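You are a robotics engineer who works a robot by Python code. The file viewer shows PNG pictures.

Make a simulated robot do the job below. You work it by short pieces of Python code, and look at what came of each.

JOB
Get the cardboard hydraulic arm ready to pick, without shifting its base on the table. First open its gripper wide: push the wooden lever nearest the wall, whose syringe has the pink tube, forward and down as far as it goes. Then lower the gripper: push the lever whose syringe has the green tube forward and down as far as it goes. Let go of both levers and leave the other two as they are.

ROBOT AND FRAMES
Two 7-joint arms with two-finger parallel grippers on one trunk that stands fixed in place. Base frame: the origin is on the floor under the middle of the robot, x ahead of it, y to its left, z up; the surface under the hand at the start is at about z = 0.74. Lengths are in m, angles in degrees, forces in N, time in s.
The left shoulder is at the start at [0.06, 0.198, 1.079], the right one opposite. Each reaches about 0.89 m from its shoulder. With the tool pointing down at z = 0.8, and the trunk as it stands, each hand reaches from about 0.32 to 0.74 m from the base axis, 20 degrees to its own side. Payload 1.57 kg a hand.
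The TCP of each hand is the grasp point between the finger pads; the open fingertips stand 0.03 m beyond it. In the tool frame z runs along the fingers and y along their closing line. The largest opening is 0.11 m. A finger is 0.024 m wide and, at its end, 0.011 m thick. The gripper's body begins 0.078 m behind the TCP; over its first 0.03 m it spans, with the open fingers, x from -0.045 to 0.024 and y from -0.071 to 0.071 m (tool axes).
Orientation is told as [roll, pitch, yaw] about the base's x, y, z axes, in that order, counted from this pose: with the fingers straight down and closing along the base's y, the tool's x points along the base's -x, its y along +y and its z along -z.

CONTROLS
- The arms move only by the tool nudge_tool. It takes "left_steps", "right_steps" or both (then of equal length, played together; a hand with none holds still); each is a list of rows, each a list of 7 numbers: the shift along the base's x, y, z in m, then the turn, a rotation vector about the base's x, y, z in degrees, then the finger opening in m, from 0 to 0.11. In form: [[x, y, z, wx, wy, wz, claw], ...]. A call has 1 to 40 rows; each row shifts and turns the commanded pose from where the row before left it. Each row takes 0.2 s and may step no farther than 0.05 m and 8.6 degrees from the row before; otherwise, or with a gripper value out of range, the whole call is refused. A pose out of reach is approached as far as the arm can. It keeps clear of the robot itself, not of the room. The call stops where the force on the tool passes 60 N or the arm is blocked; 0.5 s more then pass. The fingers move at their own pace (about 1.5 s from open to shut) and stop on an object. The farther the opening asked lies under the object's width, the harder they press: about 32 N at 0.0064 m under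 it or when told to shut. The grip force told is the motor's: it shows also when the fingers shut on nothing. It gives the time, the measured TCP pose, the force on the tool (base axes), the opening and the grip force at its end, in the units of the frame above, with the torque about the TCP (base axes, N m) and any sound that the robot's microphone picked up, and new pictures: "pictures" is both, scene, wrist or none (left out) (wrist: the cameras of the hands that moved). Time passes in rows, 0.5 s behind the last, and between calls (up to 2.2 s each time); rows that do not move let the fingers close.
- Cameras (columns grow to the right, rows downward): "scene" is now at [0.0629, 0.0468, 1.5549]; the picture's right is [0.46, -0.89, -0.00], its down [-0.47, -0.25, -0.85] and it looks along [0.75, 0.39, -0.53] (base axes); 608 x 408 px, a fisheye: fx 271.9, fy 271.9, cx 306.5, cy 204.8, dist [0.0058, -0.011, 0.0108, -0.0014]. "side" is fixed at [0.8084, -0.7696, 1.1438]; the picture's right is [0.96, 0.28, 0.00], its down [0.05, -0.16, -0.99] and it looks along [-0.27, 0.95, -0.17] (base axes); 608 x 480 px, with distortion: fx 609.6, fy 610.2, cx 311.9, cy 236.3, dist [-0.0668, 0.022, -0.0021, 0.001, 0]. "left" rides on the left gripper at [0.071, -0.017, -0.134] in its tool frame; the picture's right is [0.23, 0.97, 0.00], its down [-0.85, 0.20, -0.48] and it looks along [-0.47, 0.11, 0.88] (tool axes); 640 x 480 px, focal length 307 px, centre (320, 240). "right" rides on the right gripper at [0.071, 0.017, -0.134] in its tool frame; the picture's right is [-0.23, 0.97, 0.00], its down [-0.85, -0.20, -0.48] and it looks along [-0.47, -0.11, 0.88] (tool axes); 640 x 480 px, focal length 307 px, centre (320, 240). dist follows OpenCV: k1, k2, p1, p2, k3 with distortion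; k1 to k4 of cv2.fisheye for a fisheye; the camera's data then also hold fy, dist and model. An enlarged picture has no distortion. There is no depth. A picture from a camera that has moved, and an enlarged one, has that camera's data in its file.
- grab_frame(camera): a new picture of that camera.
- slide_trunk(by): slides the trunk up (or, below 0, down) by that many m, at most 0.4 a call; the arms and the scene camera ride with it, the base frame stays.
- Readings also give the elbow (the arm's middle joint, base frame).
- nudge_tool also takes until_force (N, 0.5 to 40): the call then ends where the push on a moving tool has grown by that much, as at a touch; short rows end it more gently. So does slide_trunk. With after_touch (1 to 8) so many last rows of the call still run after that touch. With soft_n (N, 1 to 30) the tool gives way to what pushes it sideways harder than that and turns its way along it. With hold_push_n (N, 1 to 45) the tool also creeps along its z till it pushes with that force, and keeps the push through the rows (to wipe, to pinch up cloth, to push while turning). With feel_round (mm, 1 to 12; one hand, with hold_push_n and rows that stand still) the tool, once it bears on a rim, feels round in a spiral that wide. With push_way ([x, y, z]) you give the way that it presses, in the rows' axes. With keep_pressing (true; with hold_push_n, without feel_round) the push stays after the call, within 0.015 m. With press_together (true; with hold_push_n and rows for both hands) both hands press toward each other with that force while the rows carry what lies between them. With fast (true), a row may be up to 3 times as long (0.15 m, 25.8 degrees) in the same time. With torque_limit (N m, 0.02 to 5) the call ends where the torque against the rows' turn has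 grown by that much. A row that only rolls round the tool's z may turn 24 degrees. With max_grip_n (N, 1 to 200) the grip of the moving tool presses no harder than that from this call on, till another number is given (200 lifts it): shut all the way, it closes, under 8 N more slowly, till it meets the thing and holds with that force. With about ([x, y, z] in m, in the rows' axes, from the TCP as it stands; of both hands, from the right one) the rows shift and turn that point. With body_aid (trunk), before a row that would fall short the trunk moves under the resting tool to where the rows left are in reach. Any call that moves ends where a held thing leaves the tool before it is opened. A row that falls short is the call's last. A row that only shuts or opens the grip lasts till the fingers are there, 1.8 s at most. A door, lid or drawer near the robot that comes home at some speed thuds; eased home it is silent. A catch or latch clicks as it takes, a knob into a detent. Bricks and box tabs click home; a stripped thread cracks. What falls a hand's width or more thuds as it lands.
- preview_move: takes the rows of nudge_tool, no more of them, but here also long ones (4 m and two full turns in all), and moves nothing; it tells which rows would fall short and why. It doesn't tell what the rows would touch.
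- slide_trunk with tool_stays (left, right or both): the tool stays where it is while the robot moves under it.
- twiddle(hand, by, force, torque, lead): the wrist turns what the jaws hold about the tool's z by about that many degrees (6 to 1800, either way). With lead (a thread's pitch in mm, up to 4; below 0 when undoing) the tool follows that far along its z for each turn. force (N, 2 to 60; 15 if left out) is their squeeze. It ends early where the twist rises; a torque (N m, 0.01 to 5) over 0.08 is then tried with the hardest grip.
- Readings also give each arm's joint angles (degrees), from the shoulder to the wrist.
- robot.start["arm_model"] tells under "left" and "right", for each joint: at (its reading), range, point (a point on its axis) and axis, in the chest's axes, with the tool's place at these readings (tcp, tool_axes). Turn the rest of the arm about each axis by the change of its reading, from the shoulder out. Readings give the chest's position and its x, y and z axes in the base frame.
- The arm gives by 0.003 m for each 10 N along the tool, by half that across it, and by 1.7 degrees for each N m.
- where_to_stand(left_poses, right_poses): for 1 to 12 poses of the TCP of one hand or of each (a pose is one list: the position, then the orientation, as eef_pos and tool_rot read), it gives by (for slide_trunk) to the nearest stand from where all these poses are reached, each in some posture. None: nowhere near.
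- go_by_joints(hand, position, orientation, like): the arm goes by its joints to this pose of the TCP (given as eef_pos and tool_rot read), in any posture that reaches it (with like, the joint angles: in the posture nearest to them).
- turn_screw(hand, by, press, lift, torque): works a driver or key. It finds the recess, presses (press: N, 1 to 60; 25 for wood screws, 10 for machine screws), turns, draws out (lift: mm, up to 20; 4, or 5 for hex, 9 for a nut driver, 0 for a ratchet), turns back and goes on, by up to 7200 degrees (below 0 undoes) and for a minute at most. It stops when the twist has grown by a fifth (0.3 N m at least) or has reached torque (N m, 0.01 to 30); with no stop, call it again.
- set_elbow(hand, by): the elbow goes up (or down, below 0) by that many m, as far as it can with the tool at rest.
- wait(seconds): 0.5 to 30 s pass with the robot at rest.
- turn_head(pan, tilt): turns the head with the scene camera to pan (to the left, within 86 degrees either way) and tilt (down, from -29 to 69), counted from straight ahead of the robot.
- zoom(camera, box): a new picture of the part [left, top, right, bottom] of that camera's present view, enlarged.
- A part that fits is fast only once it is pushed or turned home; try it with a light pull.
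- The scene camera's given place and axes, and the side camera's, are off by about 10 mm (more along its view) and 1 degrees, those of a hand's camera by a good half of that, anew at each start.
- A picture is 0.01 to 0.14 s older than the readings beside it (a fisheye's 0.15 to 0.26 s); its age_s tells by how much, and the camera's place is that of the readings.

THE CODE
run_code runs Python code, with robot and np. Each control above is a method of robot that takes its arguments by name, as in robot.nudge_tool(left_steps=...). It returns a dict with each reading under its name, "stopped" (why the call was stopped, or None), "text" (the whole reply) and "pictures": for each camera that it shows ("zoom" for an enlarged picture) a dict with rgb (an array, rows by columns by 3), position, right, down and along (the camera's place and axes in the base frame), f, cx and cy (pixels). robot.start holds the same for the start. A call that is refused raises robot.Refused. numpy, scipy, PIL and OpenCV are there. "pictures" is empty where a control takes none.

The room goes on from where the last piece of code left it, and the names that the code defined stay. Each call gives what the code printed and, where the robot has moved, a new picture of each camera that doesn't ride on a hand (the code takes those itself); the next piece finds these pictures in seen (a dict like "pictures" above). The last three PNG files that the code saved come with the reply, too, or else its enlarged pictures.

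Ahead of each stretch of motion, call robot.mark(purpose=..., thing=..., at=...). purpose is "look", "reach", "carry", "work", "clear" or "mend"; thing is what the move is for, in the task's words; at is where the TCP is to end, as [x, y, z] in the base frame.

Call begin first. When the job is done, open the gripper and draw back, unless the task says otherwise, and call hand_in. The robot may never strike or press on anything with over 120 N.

Request:
begin()

```text
The code runs in /workdir/runs/start0.
t: 0.0
left_eef_pos: [0.5135, 0.1422, 1.099]
left_tool_rot: [-0.1, 0.1, 0.0]
left_force: [-0.1, -0.4, 0.2]
left_torque: [-0.04, 0.02, 0.02]
left_opening: 0.1099
left_grasp_force: 0.1
left_joint angles: [-44.3, 23.6, -35.8, 84.1, -6.3, 80.2, 11.7]
left_elbow: [0.1828, 0.2092, 1.3681]
right_eef_pos: [0.4385, -0.2602, 1.0682]
right_tool_rot: [0.1, 0.0, 0.1]
right_force: [0.6, 0.3, 0.2]
right_torque: [0.0, 0.02, -0.01]
right_opening: 0.1102
right_grasp_force: 0.0
right_joint angles: [5.1, 2.0, 8.7, 105.6, -21.1, 74.8, 9.6]
right_elbow: [0.107, -0.3028, 1.3675]
trunk travel left (down, up): [-0.527, 0.063]
chest position: [0.0016, -0.001, 1.079]
chest axes: [[1.0, 0.0004, -0.0015], [-0.0004, 1.0, 0.0004], [0.0015, -0.0004, 1.0]]
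head pan, tilt: [27.6, 32.2]
at 0 s; pictures: scene, side
```

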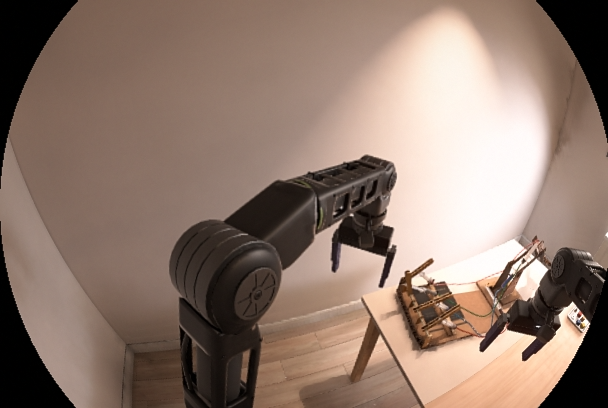

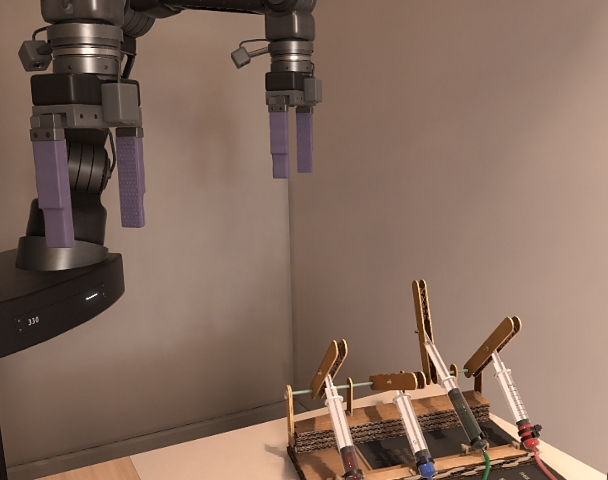

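```python
from PIL import Image
def save(p,name):
    Image.fromarray(p['rgb']).save(name)
def info(p): return {k:(np.round(v,4).tolist() if k!='model' else v) for k,v in p.items() if k!='rgb'}
robot.mark(purpose="look", thing="cardboard hydraulic arm", at=[0.5135,0.1422,1.099])
r=robot.turn_head(pan=-8,tilt=48)
print(r['text'])
sc=r['pictures']['scene']; print(info(sc))
z=robot.zoom(camera='side',box=[270,260,570,480]); zs=z['pictures']['zoom']; save(zs,'zs.png'); print(info(zs))
l=robot.grab_frame(camera='left')['pictures']['left']; save(l,'l.png'); print(info(l))
rr=robot.grab_frame(camera='right')['pictures']['right']; save(rr,'r.png'); print(info(rr))
```

```text
t: 1.4
left_eef_pos: [0.5134, 0.142, 1.0993]
left_tool_rot: [-0.1, 0.1, 0.0]
left_force: [0.4, 0.5, -0.6]
left_torque: [-0.01, 0.0, -0.03]
left_opening: 0.1099
left_grasp_force: 0.0
left_joint angles: [-44.3, 23.6, -35.8, 84.0, -6.3, 80.3, 11.7]
left_elbow: [0.1828, 0.2092, 1.3681]
right_eef_pos: [0.4381, -0.2604, 1.0684]
right_tool_rot: [0.1, 0.0, 0.0]
right_force: [-0.5, 0.0, 0.2]
right_torque: [0.02, 0.01, 0.0]
right_opening: 0.1102
right_grasp_force: 0.0
right_joint angles: [5.1, 1.9, 8.7, 105.6, -21.0, 74.8, 9.6]
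right_elbow: [0.1083, -0.3023, 1.367]
trunk travel left (down, up): [-0.527, 0.063]
chest position: [0.0016, -0.001, 1.079]
chest axes: [[1.0, 0.0, -0.0015], [0.0, 1.0, 0.0004], [0.0015, -0.0004, 1.0]]
head pan, tilt: [-8.0, 48.0]
{'position': [0.0603, -0.013, 1.5282], 'right': [-0.1389, -0.9903, -0.0002], 'down': [-0.7372, 0.1035, -0.6677], 'along': [0.6612, -0.0926, -0.7445], 'f': 271.9, 'cx': 306.5, 'cy': 204.8, 'fy': 271.9, 'dist': [0.0058, -0.011, 0.0108, -0.0014], 'model': 'fisheye', 'age_s': 0.236}
{'position': [0.8084, -0.7696, 1.1438], 'right': [0.9603, 0.279, 0.0], 'down': [0.0478, -0.1645, -0.9852], 'along': [-0.2748, 0.9461, -0.1713], 'f': 1210.8, 'cx': 84.4, 'cy': -26.9, 'age_s': 0.097}
{'position': [0.4425, 0.1253, 1.2336], 'right': [-0.2269, 0.9739, 0.0019], 'down': [0.8564, 0.1986, 0.4766], 'along': [0.4638, 0.1097, -0.8791], 'f': 307.1, 'cx': 320.0, 'cy': 240.0, 'age_s': 0.1}
{'position': [0.3672, -0.2419, 1.2023], 'right': [0.2265, 0.9741, -0.0001], 'down': [0.8558, -0.199, 0.4775], 'along': [0.4651, -0.1082, -0.8786], 'f': 307.1, 'cx': 320.0, 'cy': 240.0, 'age_s': 0.1}
at 1 s; pictures: scene, side, zs.png, l.png, r.png
```

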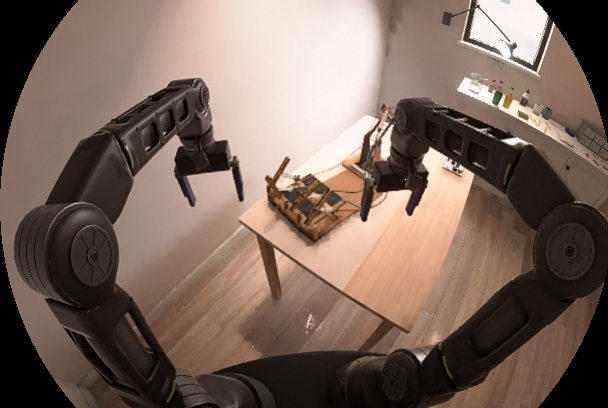

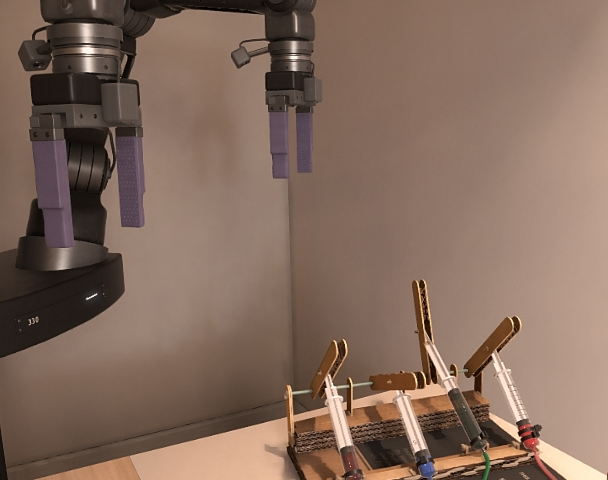

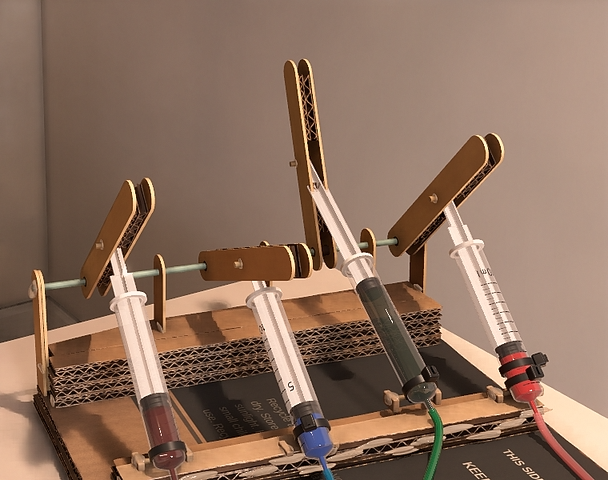

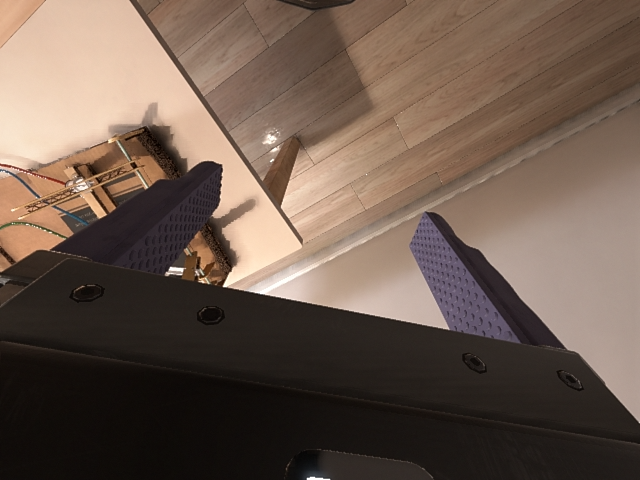

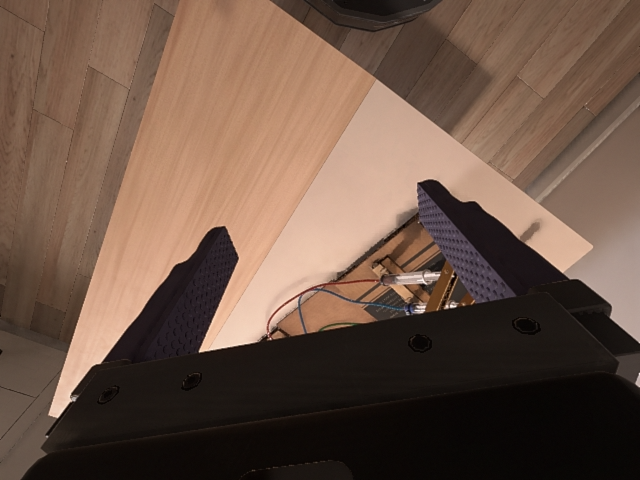

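```python
z=robot.zoom(camera='scene',box=[255,145,365,250]); zc=z['pictures']['zoom']; save(zc,'zc.png'); print(info(zc), zc['rgb'].shape)
z=robot.zoom(camera='scene',box=[235,85,455,255]); zc2=z['pictures']['zoom']; save(zc2,'zc2.png'); print(info(zc2))
z=robot.zoom(camera='side',box=[400,270,560,430]); zs2=z['pictures']['zoom']; save(zs2,'zs2.png'); print(info(zs2))
```

```text
{'position': [0.0603, -0.013, 1.5282], 'right': [-0.1389, -0.9903, -0.0002], 'down': [-0.7372, 0.1035, -0.6677], 'along': [0.6612, -0.0926, -0.7445], 'f': 1457.9, 'cx': 284.1, 'cy': 345.3, 'age_s': 0.236} (608, 608, 3)
{'position': [0.0603, -0.013, 1.5282], 'right': [-0.1389, -0.9903, -0.0002], 'down': [-0.7372, 0.1035, -0.6677], 'along': [0.6612, -0.0926, -0.7445], 'f': 643.3, 'cx': 185.4, 'cy': 407.5, 'age_s': 0.236}
{'position': [0.8084, -0.7696, 1.1438], 'right': [0.9603, 0.279, 0.0], 'down': [0.0478, -0.1645, -0.9852], 'along': [-0.2748, 0.9461, -0.1713], 'f': 1790.0, 'cx': -195.9, 'cy': -99.2, 'age_s': 0.097}
at 1 s; pictures: zc.png, zc2.png, zs2.png
```

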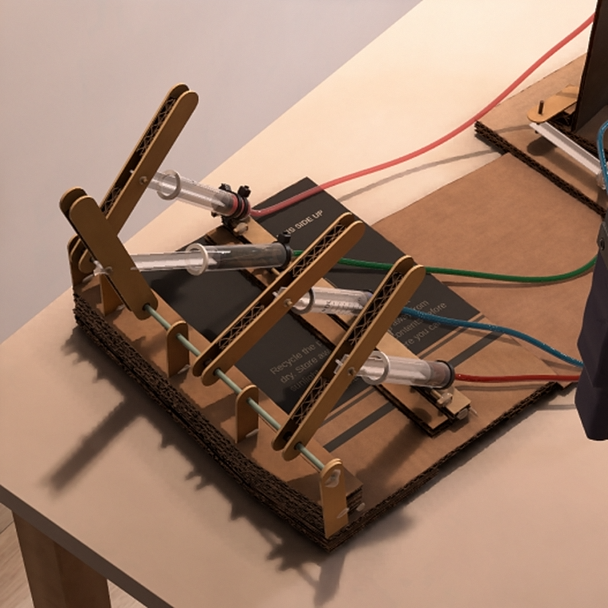

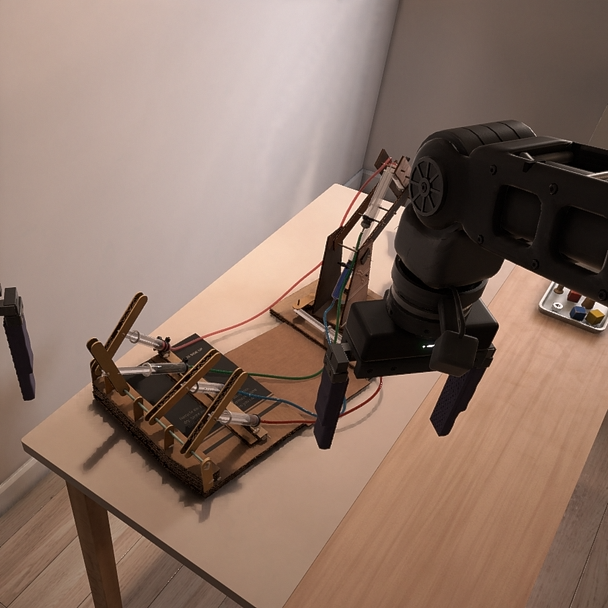

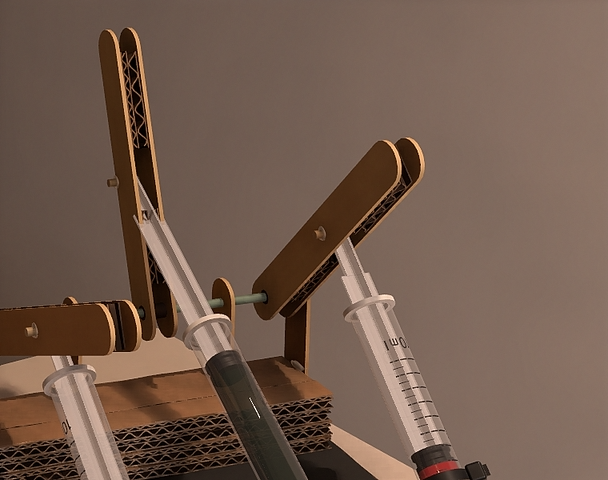

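```python
def ray(p,u,v):
    d=np.array(p['along'])+np.array(p['right'])*(u-p['cx'])/p['f']+np.array(p['down'])*(v-p['cy'])/p['f']
    return np.array(p['position']),d/np.linalg.norm(d)
def proj(p,X):
    d=np.array(X)-np.array(p['position']); zz=d@np.array(p['along'])
    return np.stack([p['cx']+p['f']*(d@np.array(p['right']))/zz,p['cy']+p['f']*(d@np.array(p['down']))/zz],-1)
def tri(*obs):
    A=np.zeros((3,3));b=np.zeros(3)
    for p,u,v in obs:
        o,d=ray(p,u,v);M=np.eye(3)-np.outer(d,d);A+=M;b+=M@o
    X=np.linalg.solve(A,b)
    return X,[np.round(proj(p,X)-[u,v],1).tolist() for p,u,v in obs]
pts={'pink near':((193,93),(483,137)),'pink far':((183,85),(499,135)),
'green near':((78,198),(289,60)),'green far':((68,190),(304,59)),
'blue near':((360,223),(296,262)),'blue far':((350,214),(312,260)),
'red near':((421,266),(132,181)),'red far':((410,257),(150,179)),
'axle end':((333,476),(35,291)),'red pin':((352,372),(99,245)),'blue pin':((301,306),(238,264)),'pink pin':((143,180),(433,199)),
'red nozzle':((454,376),(172,470)),'green nozzle':((292,254),(428,402)),'pink nozzle':((252,213),(532,402)),
'axle red near':((299,448),(83,282)),'axle blue near':((217,374),(203,266)),'axle green near':((147,308),(316,252)),'axle pink near':((88,254),(395,242))}
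for k,(a,b) in pts.items():
    X,e=tri((zc,*a),(zs,*b));print(k,np.round(X,4),e)
z=robot.zoom(camera='scene',box=[260,150,325,215]); zc3=z['pictures']['zoom']; save(zc3,'zc3.png'); print(info(zc3))
z=robot.zoom(camera='side',box=[230,80,350,200]); zs3=z['pictures']['zoom']; save(zs3,'zs3.png'); print(info(zs3))
z=robot.zoom(camera='scene',box=[165,130,255,220]); zc4=z['pictures']['zoom']; save(zc4,'zc4.png'); print(info(zc4))
```

```text
pink near [ 0.8374 -0.0586  0.9245] [[-3.3, -10.7], [-8.6, 9.4]]
pink far [ 0.8465 -0.0529  0.9247] [[-3.2, -10.6], [-8.5, 9.4]]
green near [0.7175 0.0202 0.9453] [[-2.8, -7.4], [-4.8, 5.1]]
green far [0.7265 0.0259 0.9449] [[-3.0, -8.1], [-5.2, 5.6]]
blue near [ 0.7431 -0.1561  0.8786] [[-3.6, -7.5], [-7.7, 6.8]]
blue far [ 0.7514 -0.1512  0.879 ] [[-3.2, -6.8], [-6.9, 6.2]]
red near [ 0.6573 -0.1754  0.9217] [[-4.8, -8.6], [-8.7, 6.9]]
red far [ 0.6658 -0.1705  0.9218] [[-4.8, -8.9], [-8.8, 7.2]]
axle end [ 0.5823 -0.1131  0.8239] [[-4.4, -6.2], [-6.4, 4.2]]
red pin [ 0.6276 -0.1312  0.8656] [[-4.3, -6.8], [-6.9, 5.0]]
blue pin [ 0.7031 -0.1102  0.8519] [[-5.9, -11.1], [-10.8, 8.9]]
pink pin [ 0.8128 -0.02    0.8718] [[-2.9, -7.8], [-6.3, 6.5]]
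red nozzle [ 0.6876 -0.2132  0.7819] [[-5.9, -8.4], [-11.2, 8.0]]
green nozzle [ 0.8133 -0.1211  0.789 ] [[-4.2, -8.9], [-9.6, 8.6]]
pink nozzle [ 0.8685 -0.0984  0.7839] [[-4.6, -10.9], [-11.6, 10.8]]
axle red near [ 0.6069 -0.0956  0.8246] [[-5.0, -7.5], [-7.4, 5.2]]
axle blue near [ 0.6739 -0.0527  0.8248] [[-4.4, -8.0], [-7.2, 5.8]]
axle green near [ 0.7402 -0.0127  0.8246] [[-4.6, -9.7], [-8.2, 7.4]]
axle pink near [0.7914 0.0224 0.8258] [[-2.2, -5.1], [-4.1, 4.0]]
{'position': [0.0603, -0.013, 1.5282], 'right': [-0.1389, -0.9903, -0.0002], 'down': [-0.7372, 0.1035, -0.6677], 'along': [0.6612, -0.0926, -0.7445], 'f': 2268.1, 'cx': 423.8, 'cy': 494.8, 'age_s': 0.236}
{'position': [0.8084, -0.7696, 1.1438], 'right': [0.9603, 0.279, 0.0], 'down': [0.0478, -0.1645, -0.9852], 'along': [-0.2748, 0.9461, -0.1713], 'f': 2427.9, 'cx': 391.8, 'cy': 624.2, 'age_s': 0.097}
{'position': [0.0603, -0.013, 1.5282], 'right': [-0.1389, -0.9903, -0.0002], 'down': [-0.7372, 0.1035, -0.6677], 'along': [0.6612, -0.0926, -0.7445], 'f': 1529.2, 'cx': 900.9, 'cy': 495.0, 'age_s': 0.236}
at 1 s; pictures: zc3.png, zs3.png, zc4.png
```

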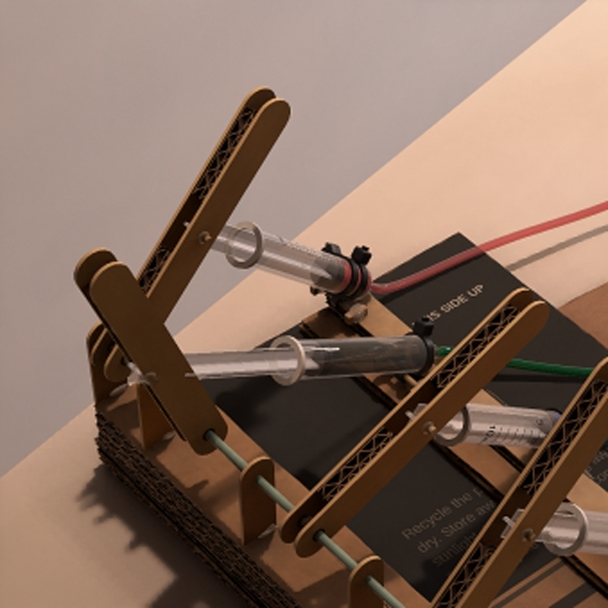

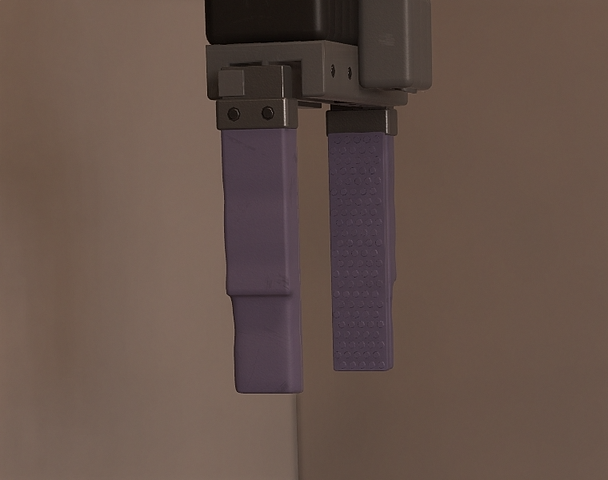

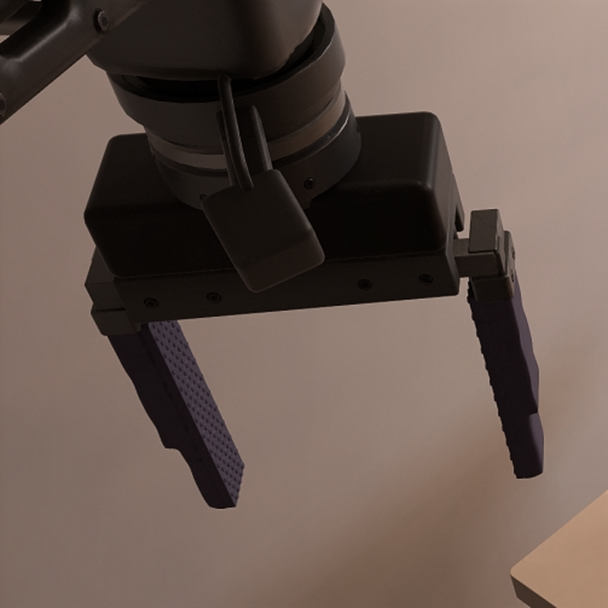

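```python
from scipy.spatial.transform import Rotation as Rot
from PIL import ImageDraw
R0=np.diag([-1.,1,-1])
def toolR(rpy): return Rot.from_euler('xyz',rpy,degrees=True).as_matrix()@R0
def tipcorners(pos,rpy,op):
    R=toolR(rpy);out={}
    for s in(-1,1):
        for sx in(-1,1):
            for o,n in((0,'i'),(0.011,'o')):
                out[(s,sx,n)]=np.array(pos)+R@np.array([sx*0.012,s*(op/2+o),0.03])
    return out
def overlay(p,P,name,scale=1,lines=None):
    im=Image.fromarray(p['rgb']).resize((p['rgb'].shape[1]*scale,p['rgb'].shape[0]*scale),Image.LANCZOS);d=ImageDraw.Draw(im)
    for X in P:
        u,v=(proj(p,X)+0.5)*scale;d.ellipse([u-2,v-2,u+2,v+2],outline=(0,255,0))
    for L in (lines or []):
        d.line([tuple((proj(p,X)+0.5)*scale) for X in L],fill=(0,255,255))
    im.save(name)
st=r
LC=tipcorners(st['left_eef_pos'],st['left_tool_rot'],0.11);RC=tipcorners(st['right_eef_pos'],st['right_tool_rot'],0.11)
zs4=robot.zoom(camera='side',box=[20,120,170,260])['pictures']['zoom']
zc5=robot.zoom(camera='scene',box=[350,145,440,235])['pictures']['zoom']
for nm,p,C in(('zs3',zs3,LC),('zc4',zc4,LC),('zs4',zs4,RC),('zc5',zc5,RC),('l',l,LC),('r',rr,RC)):
    print(nm,{k:np.round(proj(p,X)).tolist() for k,X in C.items()})
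overlay(zs4,RC.values(),'a.png');overlay(zc5,RC.values(),'b.png')
print(robot.start['arm_model'])
```

```text
zs3 {(-1, -1, 'i'): [303.0, 406.0], (-1, -1, 'o'): [294.0, 408.0], (-1, 1, 'i'): [242.0, 404.0], (-1, 1, 'o'): [232.0, 406.0], (1, -1, 'i'): [387.0, 385.0], (1, -1, 'o'): [394.0, 383.0], (1, 1, 'i'): [331.0, 384.0], (1, 1, 'o'): [339.0, 382.0]}
zc4 {(-1, -1, 'i'): [510.0, 433.0], (-1, -1, 'o'): [537.0, 430.0], (-1, 1, 'i'): [508.0, 474.0], (-1, 1, 'o'): [536.0, 471.0], (1, -1, 'i'): [239.0, 460.0], (1, -1, 'o'): [212.0, 462.0], (1, 1, 'i'): [231.0, 503.0], (1, 1, 'o'): [202.0, 505.0]}
zs4 {(-1, -1, 'i'): [227.0, 443.0], (-1, -1, 'o'): [200.0, 451.0], (-1, 1, 'i'): [151.0, 438.0], (-1, 1, 'o'): [122.0, 446.0], (1, -1, 'i'): [455.0, 378.0], (1, -1, 'o'): [474.0, 373.0], (1, 1, 'i'): [389.0, 375.0], (1, 1, 'o'): [409.0, 369.0]}
zc5 {(-1, -1, 'i'): [343.0, 422.0], (-1, -1, 'o'): [368.0, 419.0], (-1, 1, 'i'): [366.0, 466.0], (-1, 1, 'o'): [392.0, 464.0], (1, -1, 'i'): [82.0, 450.0], (1, -1, 'o'): [56.0, 453.0], (1, 1, 'i'): [99.0, 496.0], (1, 1, 'o'): [72.0, 499.0]}
l {(-1, -1, 'i'): [223.0, 214.0], (-1, -1, 'o'): [204.0, 210.0], (-1, 1, 'i'): [226.0, 175.0], (-1, 1, 'o'): [206.0, 170.0], (1, -1, 'i'): [402.0, 251.0], (1, -1, 'o'): [418.0, 254.0], (1, 1, 'i'): [416.0, 217.0], (1, 1, 'o'): [433.0, 220.0]}
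r {(-1, -1, 'i'): [235.0, 252.0], (-1, -1, 'o'): [218.0, 255.0], (-1, 1, 'i'): [220.0, 217.0], (-1, 1, 'o'): [203.0, 221.0], (1, -1, 'i'): [414.0, 215.0], (1, -1, 'o'): [433.0, 211.0], (1, 1, 'i'): [410.0, 176.0], (1, 1, 'o'): [430.0, 171.0]}
{'left': {'at': [-44.31, 23.56, -35.78, 84.1, -6.29, 80.18, 11.72], 'range': [[-129.0, 129.0], [-84.0, 118.0], [-147.0, 147.0], [2.0, 147.0], [-164.0, 164.0], [-81.0, 81.0], [-172.0, 172.0]], 'point': [[0.0586, 0.1438, -0.1503], [0.0584, 0.1988, 0.0003], [0.0847, 0.2037, 0.0887], [0.18, 0.2075, 0.2854], [0.2902, 0.1888, 0.3027], [0.5101, 0.1432, 0.2642], [0.5103, 0.1432, 0.1942]], 'axis': [[-0.0014, 0.3433, 0.9393], [0.6989, 0.6721, -0.2446], [-0.2846, -0.0524, -0.9572], [0.1834, 0.9771, -0.108], [-0.9652, 0.1998, 0.1687], [0.2027, 0.9792, 0.0], [-0.0019, 0.0004, 1.0]], 'slides': [False, False, False, False, False, False, False], 'tcp': [0.5106, 0.1431, 0.0212], 'tool_axes': [[-1.0, -0.0004, -0.0019], [-0.0004, 1.0, -0.0004], [0.0019, -0.0004, -1.0]]}, 'right': {'at': [5.08, 1.96, 8.7, 105.64, -21.08, 74.76, 9.6], 'range': [[-129.0, 129.0], [-84.0, 118.0], [-147.0, 147.0], [2.0, 147.0], [-164.0, 164.0], [-81.0, 81.0], [-172.0, 172.0]], 'point': [[0.0586, -0.1431, -0.1502], [0.0584, -0.198, 0.0004], [0.0614, -0.2299, 0.0871], [0.1045, -0.3018, 0.289], [0.2173, -0.2958, 0.2935], [0.4341, -0.259, 0.234], [0.4343, -0.2591, 0.164]], 'axis': [[0.0014, 0.3426, -0.9395], [0.0881, 0.9358, 0.3413], [0.0327, -0.3452, 0.938], [-0.0635, 0.9358, 0.3466], [0.9517, 0.1613, -0.2612], [-0.1673, 0.9859, -0.0006], [0.0018, -0.0003, -1.0]], 'slides': [False, False, False, False, False, False, False], 'tcp': [0.4346, -0.2591, -0.009], 'tool_axes': [[-1.0, -0.0005, -0.0018], [-0.0005, 1.0, -0.0003], [0.0018, -0.0003, -1.0]]}}
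at 1 s; pictures: a.png, b.png
```

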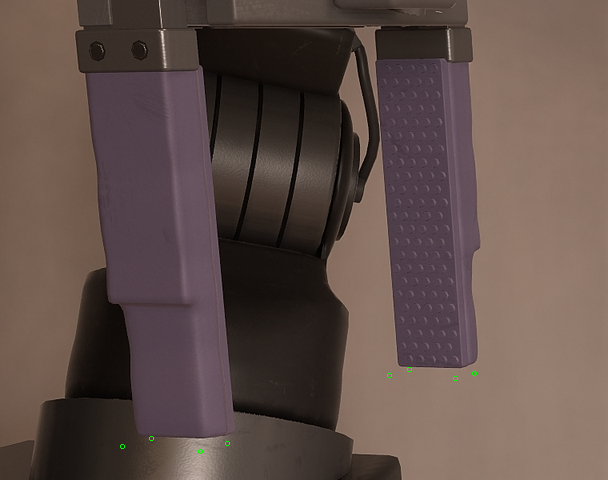

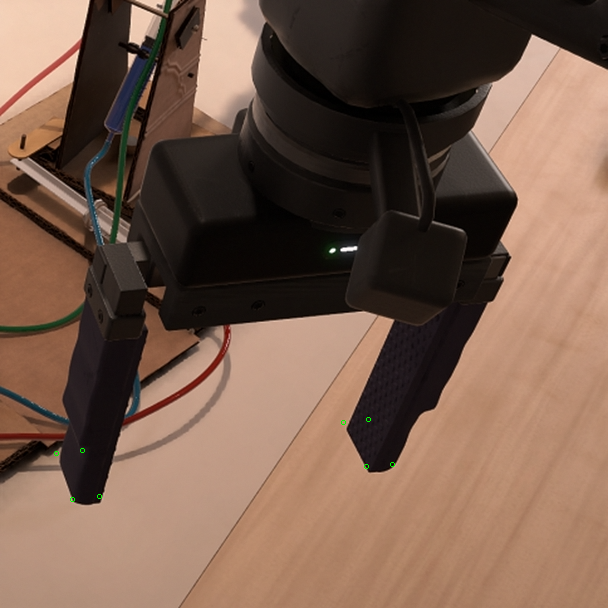

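```python
from scipy.optimize import least_squares
def corr(p,c):
    R=Rot.from_rotvec(c[3:]).as_matrix();q=dict(p)
    q['position']=np.array(p['position'])+c[:3]
    for k in('right','down','along'): q[k]=R@np.array(p[k])
    return q
fobs=[('s',zs3,LC[(-1,-1,'i')],(302,391)),('s',zs3,LC[(1,-1,'i')],(387,371)),('s',zs3,LC[(1,1,'i')],(333,370)),
('s',zs4,RC[(-1,-1,'i')],(235,432)),('s',zs4,RC[(1,-1,'i')],(463,367)),('s',zs4,RC[(1,1,'i')],(398,365)),
('c',zc4,LC[(1,-1,'i')],(244,463)),('c',zc4,LC[(1,1,'i')],(236,507)),('c',zc4,LC[(-1,1,'i')],(515,478)),
('c',zc5,RC[(-1,-1,'i')],(347,429)),('c',zc5,RC[(-1,1,'i')],(369,472)),('c',zc5,RC[(1,1,'i')],(101,503))]
keys=list(pts)
def res(x):
    cc,cs=x[:6],x[6:12];o=[]
    for w,p,X,uv in fobs:
        o+=list((proj(corr(p,cc if w=='c' else cs),X)-uv)/2)
    for i,k in enumerate(keys):
        X=x[12+3*i:15+3*i]
        o+=list((proj(corr(zc,cc),X)-pts[k][0])/2);o+=list((proj(corr(zs,cs),X)-pts[k][1])/2)
    ax=[x[14+3*i] for i,k in enumerate(keys) if k.startswith('axle')]
    o+=list((np.array(ax)-np.mean(ax))/0.001)
    for c in(cc,cs): o+=list(c[:3]/0.007)+list(c[3:]/0.012)
    return np.array(o)
x0=np.concatenate([np.zeros(12)]+[tri((zc,*pts[k][0]),(zs,*pts[k][1]))[0] for k in keys])
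s=least_squares(res,x0);x=s.x
cov=np.linalg.inv(s.jac.T@s.jac);sd=np.sqrt(np.diag(cov))
print(s.cost,np.round(x[:12],4))
cc,cs=x[:6],x[6:12]
P={k:x[12+3*i:15+3*i] for i,k in enumerate(keys)}
for i,k in enumerate(keys):print(k,np.round(P[k],4),np.round(sd[12+3*i:15+3*i],4))
A=np.array([P[k] for k in keys if k.startswith('axle')]);A0=A.mean(0)
a=np.linalg.svd(A-A0)[2][0];a*=np.sign(a[0]);a[2]=0;a/=np.linalg.norm(a);fw=np.array([a[1],-a[0],0]);up=np.array([0,0,1.])
print(A0,a,fw,np.degrees(np.arctan2(fw[1],fw[0])))
for k in keys:
    d=P[k]-A0;print(k,'a',round(d@a,4),'f',round(d@fw,4),'z',round(d[2],4),'r',round(np.hypot(d@fw,d[2]),4),'ang',round(np.degrees(np.arctan2(d[2],d@fw)),1))
```

```text
18.71269365735046 [-0.0022  0.0004 -0.0006 -0.001  -0.0066  0.0035 -0.0019 -0.0033 -0.0043
 -0.0042  0.01   -0.0034]
pink near [ 0.84   -0.0577  0.9207] [0.0021 0.002  0.0022]
pink far [ 0.8492 -0.0519  0.9208] [0.0021 0.002  0.0022]
green near [0.7194 0.0211 0.9418] [0.0017 0.0016 0.0017]
green far [0.7285 0.0269 0.9413] [0.0017 0.0016 0.0017]
blue near [ 0.7446 -0.1568  0.8756] [0.002  0.0019 0.0019]
blue far [ 0.7529 -0.1519  0.8758] [0.002  0.0019 0.002 ]
red near [ 0.6588 -0.1764  0.9193] [0.0017 0.0015 0.0016]
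red far [ 0.6674 -0.1713  0.9193] [0.0017 0.0015 0.0016]
axle end [ 0.5834 -0.1146  0.8216] [0.0017 0.0015 0.0015]
red pin [ 0.6289 -0.1323  0.8631] [0.0017 0.0015 0.0016]
blue pin [ 0.7048 -0.1108  0.8491] [0.0019 0.0018 0.0018]
pink pin [ 0.8149 -0.0193  0.8678] [0.0021 0.0021 0.0022]
red nozzle [ 0.6889 -0.215   0.7799] [0.0022 0.002  0.0021]
green nozzle [ 0.815  -0.1218  0.7855] [0.0024 0.0023 0.0024]
pink nozzle [ 0.8709 -0.0984  0.7801] [0.0025 0.0026 0.0026]
axle red near [ 0.6081 -0.0968  0.8218] [0.0018 0.0016 0.0015]
axle blue near [ 0.6752 -0.0533  0.8216] [0.0019 0.0018 0.0016]
axle green near [ 0.7417 -0.0128  0.8213] [0.002  0.002  0.0017]
axle pink near [0.7933 0.0229 0.8216] [0.0021 0.0022 0.0018]
[ 0.68031546 -0.05092512  0.82155794] [0.83953064 0.54331234 0.        ] [ 0.54331234 -0.83953064  0.        ] -57.09058978081563
pink near a 0.1304 f 0.0925 z 0.0991 r 0.1355 ang 47.0
pink far a 0.1413 f 0.0925 z 0.0993 r 0.1357 ang 47.0
green near a 0.072 f -0.0392 z 0.1202 r 0.1265 ang 108.1
green far a 0.0827 f -0.0392 z 0.1197 r 0.126 ang 108.1
blue near a -0.0035 f 0.1239 z 0.054 r 0.1351 ang 23.6
blue far a 0.0061 f 0.1242 z 0.0543 r 0.1355 ang 23.6
red near a -0.0862 f 0.0937 z 0.0977 r 0.1353 ang 46.2
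red far a -0.0763 f 0.0941 z 0.0977 r 0.1357 ang 46.1
axle end a -0.116 f 0.0008 z 0.0 r 0.0008 ang 1.4
red pin a -0.0874 f 0.0404 z 0.0415 r 0.0579 ang 45.8
blue pin a -0.012 f 0.0636 z 0.0275 r 0.0693 ang 23.4
pink pin a 0.1301 f 0.0466 z 0.0462 r 0.0656 ang 44.8
red nozzle a -0.0819 f 0.1424 z -0.0417 r 0.1483 ang -16.3
green nozzle a 0.0746 f 0.1327 z -0.0361 r 0.1375 ang -15.2
pink nozzle a 0.1342 f 0.1434 z -0.0414 r 0.1493 ang -16.1
axle red near a -0.0856 f -0.0007 z 0.0002 r 0.0008 ang 164.4
axle blue near a -0.0056 f -0.0008 z 0.0 r 0.0008 ang 178.2
axle green near a 0.0722 f 0.0014 z -0.0003 r 0.0014 ang -10.8
axle pink near a 0.1349 f -0.0006 z 0.0 r 0.0006 ang 178.7
at 1 s; pictures: none, as the robot has not moved
```

```python
def W(aa,f,z): return A0+aa*a+f*fw+z*up
def U(t): t=np.radians(t);return np.cos(t)*fw+np.sin(t)*up
def N(t): t=np.radians(t);return np.sin(t)*fw-np.cos(t)*up
def outline(aa,t,L,h=0.009,back=0.011):
    o=A0+aa*a;pts_=[]
    for q in np.linspace(-90,90,9): pts_.append(o+U(t)*(L-h+h*np.cos(np.radians(q)))+N(t)*h*np.sin(np.radians(q)))
    for q in np.linspace(90,270,9): pts_.append(o+U(t)*(-back+h+h*np.cos(np.radians(q)))+N(t)*h*np.sin(np.radians(q)))
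    return pts_+[pts_[0]]
Ls=[outline(0.1304,46,0.1355),outline(0.1413,46,0.1355),outline(0.072,108,0.126),outline(0.0827,108,0.126),[W(-0.116,0,0),W(0.16,0,0)]]
overlay(corr(zs2,cs),[],'a.png',2,Ls);overlay(corr(zc3,cc),[],'b.png',2,Ls)
def Rtool(psi,tilt,roll=0):
    return Rot.from_euler('z',psi,degrees=True).as_matrix()@Rot.from_euler('y',-tilt,degrees=True).as_matrix()@Rot.from_euler('z',roll,degrees=True).as_matrix()@R0
def rpy(R): return Rot.from_matrix(R@R0.T).as_euler('xyz',degrees=True)
def onplane(p,u,v,z):
    o,d=ray(p,u,v);return o+d*(z-o[2])/d[2]
def loc(X): d=np.array(X)-A0;return np.round([d@a,d@fw,X[2]],4)
for nm,uv in(('table corner',(20,440)),('table far',(335,184))): X=onplane(corr(zc2,cc),*uv,0.74);print(nm,X,loc(X))
for nm,uv in(('base corner',(331,545)),('base side',(560,382)),('base far',(306,178)),('armbase',(476,122))): X=onplane(corr(zc,cc),*uv,0.75);print(nm,X,loc(X))
cur=np.array(r['right_eef_pos']);Rc=toolR(r['right_tool_rot'])
for psi,tilt in((0,40),(5,42),(5,45),(10,45),(5,50)):
    R=Rtool(psi,tilt);corner=R@np.array([0.011,-0.010,0.029])
    rows=[];prev=cur;first=True
    for t,off in((46,0.03),(46,0.009),(30,0.009),(15,0.009)):
        T=A0+0.136*a+0.11*U(t)-off*N(t)-corner
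        w=Rot.from_matrix(R@Rc.T).as_rotvec(degrees=True) if first else np.zeros(3);first=False
        rows.append([*(T-prev),*w,0.0]);prev=T
    print(psi,tilt,np.round(T,3),robot.preview_move(right_steps=np.array(rows).tolist())['text'])
```

```text
table corner [0.73403461 0.15916542 0.74      ] [ 0.1592 -0.1472  0.74  ]
table far [ 1.44195233 -0.56675799  0.74      ] [0.3592 0.8469 0.74  ]
base corner [ 0.58293607 -0.11460884  0.75      ] [-1.164e-01  6.000e-04  7.500e-01]
base side [ 0.69741431 -0.29612449  0.75      ] [-0.1189  0.2151  0.75  ]
base far [ 0.93626349 -0.1503419   0.75      ] [0.1609 0.2225 0.75  ]
armbase [ 0.98695821 -0.30165999  0.75      ] [0.1212 0.3771 0.75  ]
0 40 [ 0.841 -0.054  0.888] every row is in reach
5 42 [ 0.839 -0.055  0.888] every row is in reach
5 45 [ 0.837 -0.055  0.887] every row is in reach
10 45 [ 0.837 -0.057  0.887] every row is in reach
5 50 [ 0.835 -0.056  0.886] every row is in reach
at 1 s; pictures: scene, side, a.png, b.png
```

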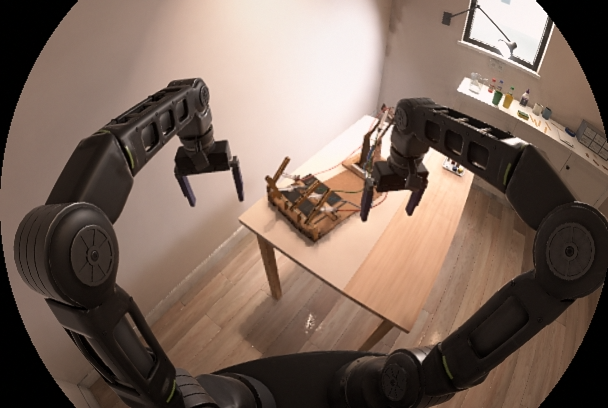

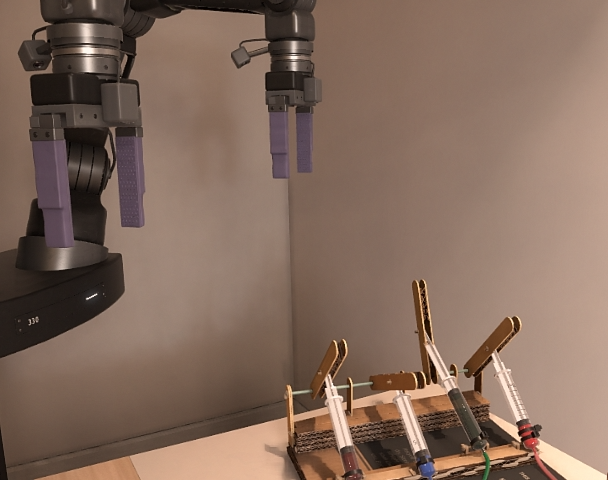

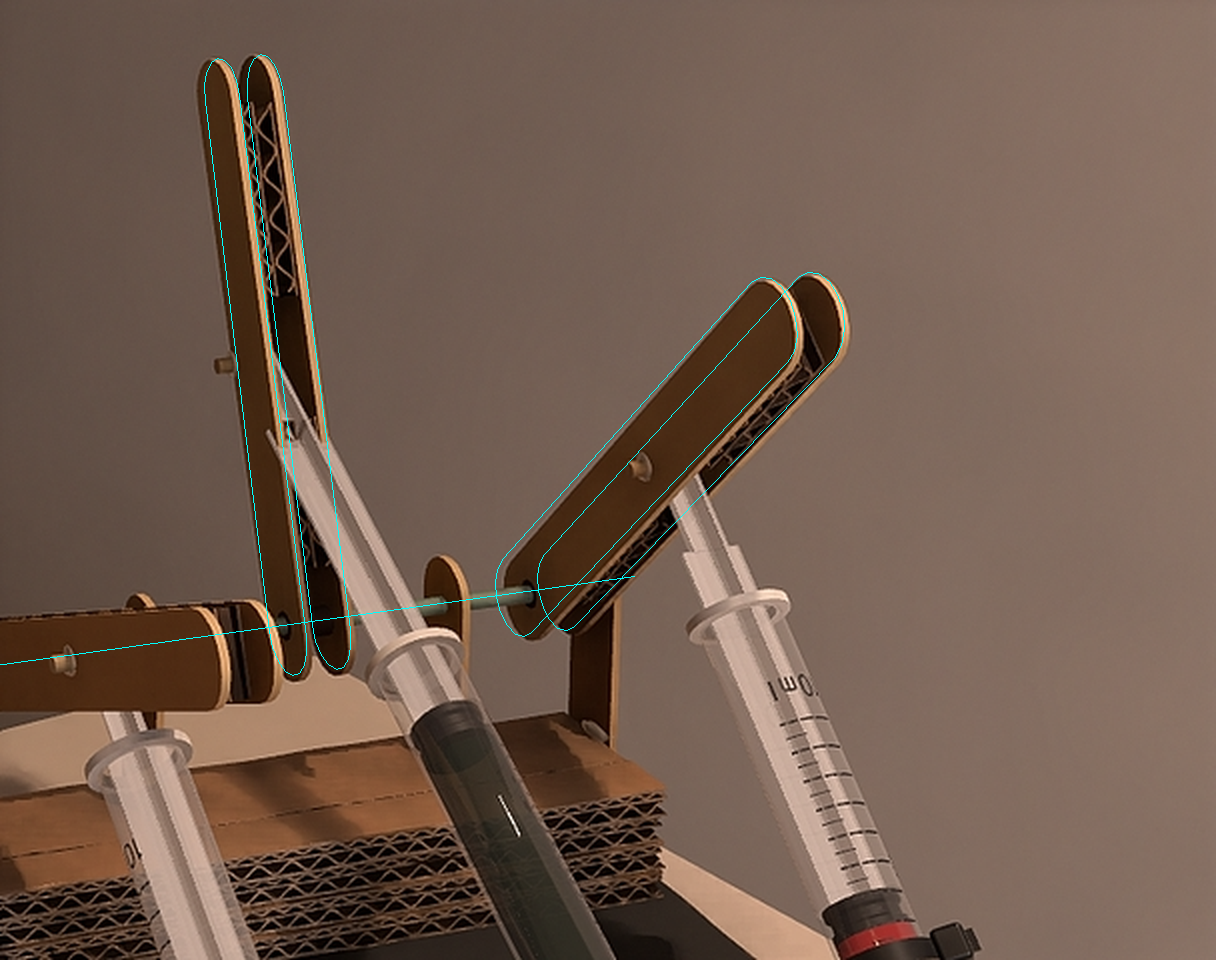

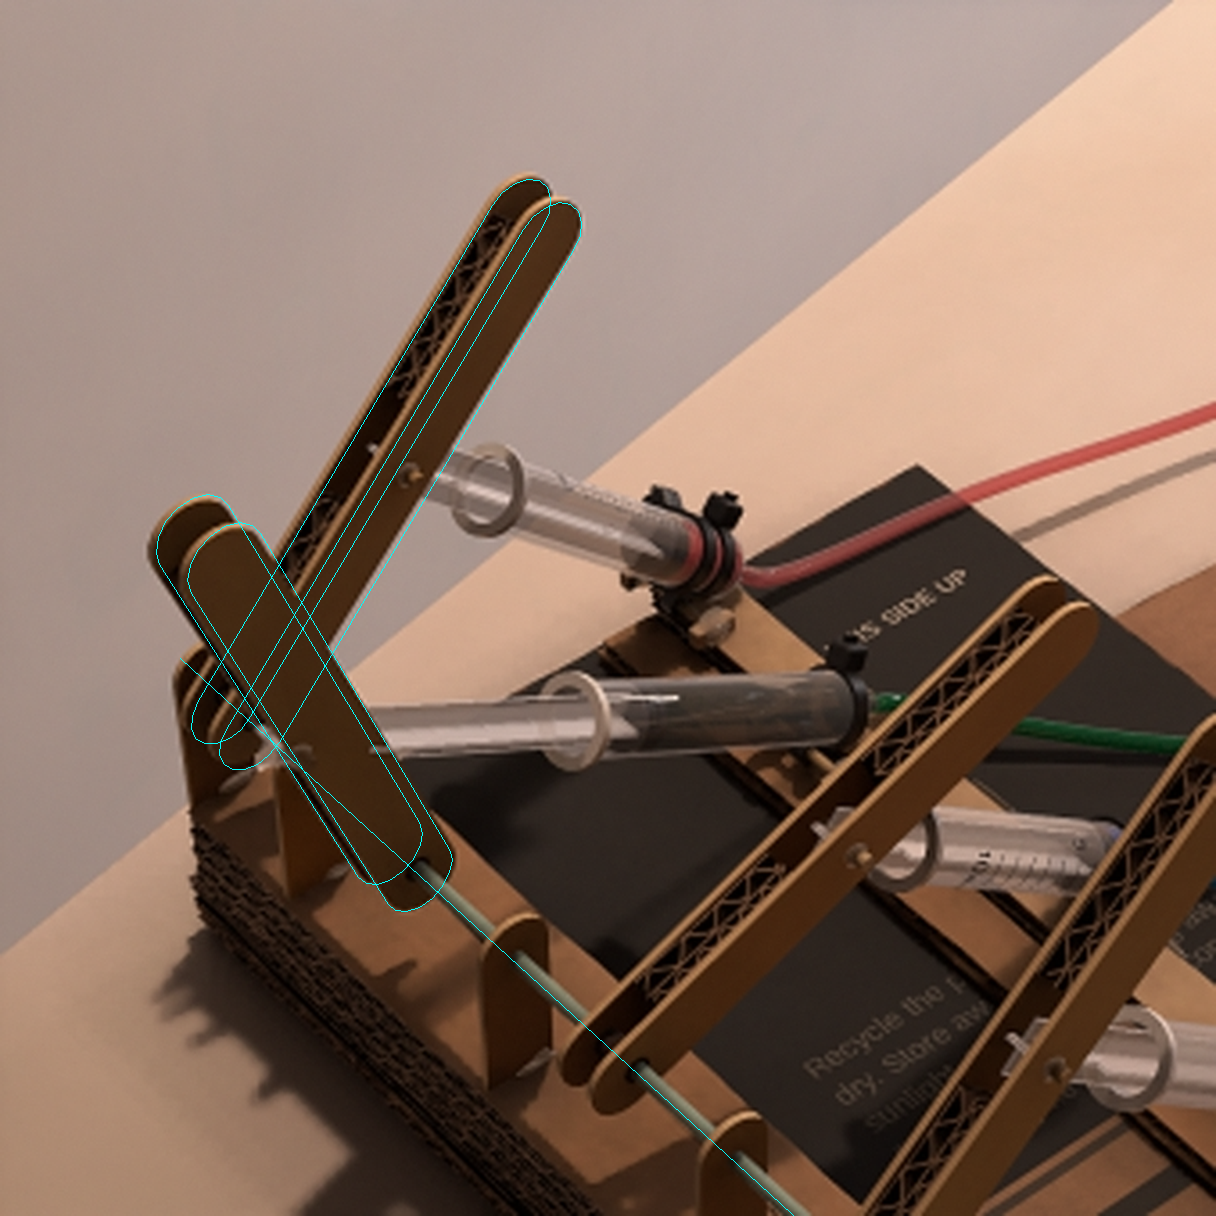

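```python
ref_side=robot.zoom(camera='side',box=[270,260,570,480])['pictures']['zoom']
def bez(ctrl,s):
    c=[np.array(p,float) for p in ctrl]
    while len(c)>1: c=[(1-s)*p+s*q for p,q in zip(c[:-1],c[1:])]
    return c[0]
def path(ctrl,Ra,Rb,n,op,turn_end=1.0):
    ss=np.linspace(0,1,400);pp=np.array([bez(ctrl,s) for s in ss]);L=np.r_[0,np.cumsum(np.linalg.norm(np.diff(pp,axis=0),axis=1))]
    w=Rot.from_matrix(Rb@Ra.T).as_rotvec(degrees=True);rows=[];prev=pp[0];pe=0
    for i in range(1,n+1):
        e=0.5-0.5*np.cos(np.pi*i/n);p=bez(ctrl,np.interp(e*L[-1],L,ss))
        er=0.5-0.5*np.cos(np.pi*min(1,i/n/turn_end))
        rows.append([*(p-prev),*(w*(er-pe)),op]);prev=p;pe=er
    return np.array(rows).tolist()
RP=Rtool(4,41);CORN=np.array([0.011,-0.009,0.029])
def pinkT(t,off,rr_=0.112,aa=0.137): return A0+aa*a+rr_*U(t)-off*N(t)-RP@CORN
pre=pinkT(46,0.027);print(pre)
rows=path([cur,[0.62,-0.15,1.07],[0.79,-0.035,1.06],pre],Rc,RP,17,0.0)
print(robot.preview_move(right_steps=rows)['text'])
robot.mark(purpose="reach",thing="wooden lever with the pink tube",at=pre.tolist())
r=robot.nudge_tool(right_steps=rows,pictures='wrist');print(r['text'])
rw=r['pictures']['right']
Lp=[outline(0.1315,46,0.1355),outline(0.1423,46,0.1355)]
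C=tipcorners(r['right_eef_pos'],r['right_tool_rot'],0.0)
overlay(rw,C.values(),'a.png',2,Lp)
z1=robot.zoom(camera='side',box=[430,250,570,390])['pictures']['zoom'];overlay(corr(z1,cs),C.values(),'b.png',2)
z2=robot.zoom(camera='scene',box=[330,70,470,210])['pictures']['zoom'];save(z2,'c.png')
```

```text
[ 0.8157239  -0.01727274  0.949983  ]
every row is in reach
t: 5.9
left_eef_pos: [0.5126, 0.1432, 1.0986]
left_tool_rot: [-0.1, 0.1, 0.0]
left_force: [-0.7, -0.8, 0.2]
left_torque: [0.02, 0.0, 0.02]
left_opening: 0.1099
left_grasp_force: 0.1
left_joint angles: [-44.5, 23.3, -35.8, 84.3, -6.4, 80.3, 11.8]
left_elbow: [0.1828, 0.2066, 1.3674]
right_eef_pos: [0.816, -0.0162, 0.9507]
right_tool_rot: [-0.1, -41.0, 4.0]
right_force: [0.2, -0.6, -0.3]
right_torque: [0.0, -0.02, -0.01]
right_opening: 0.0
right_grasp_force: 24.5
right_joint angles: [-15.8, 66.3, 2.7, 46.4, -44.8, 37.5, 33.7]
right_elbow: [0.3449, -0.1511, 1.1928]
right joints allow a turn about the tool's z of: [170.0, -210.0]
trunk travel left (down, up): [-0.527, 0.063]
chest position: [0.0019, 0.0004, 1.0784]
chest axes: [[1.0, 0.0, -0.0023], [0.0, 1.0, -0.0003], [0.0023, 0.0003, 1.0]]
head pan, tilt: [-8.0, 48.0]
at 6 s; pictures: scene, side, a.png, b.png, c.png
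```

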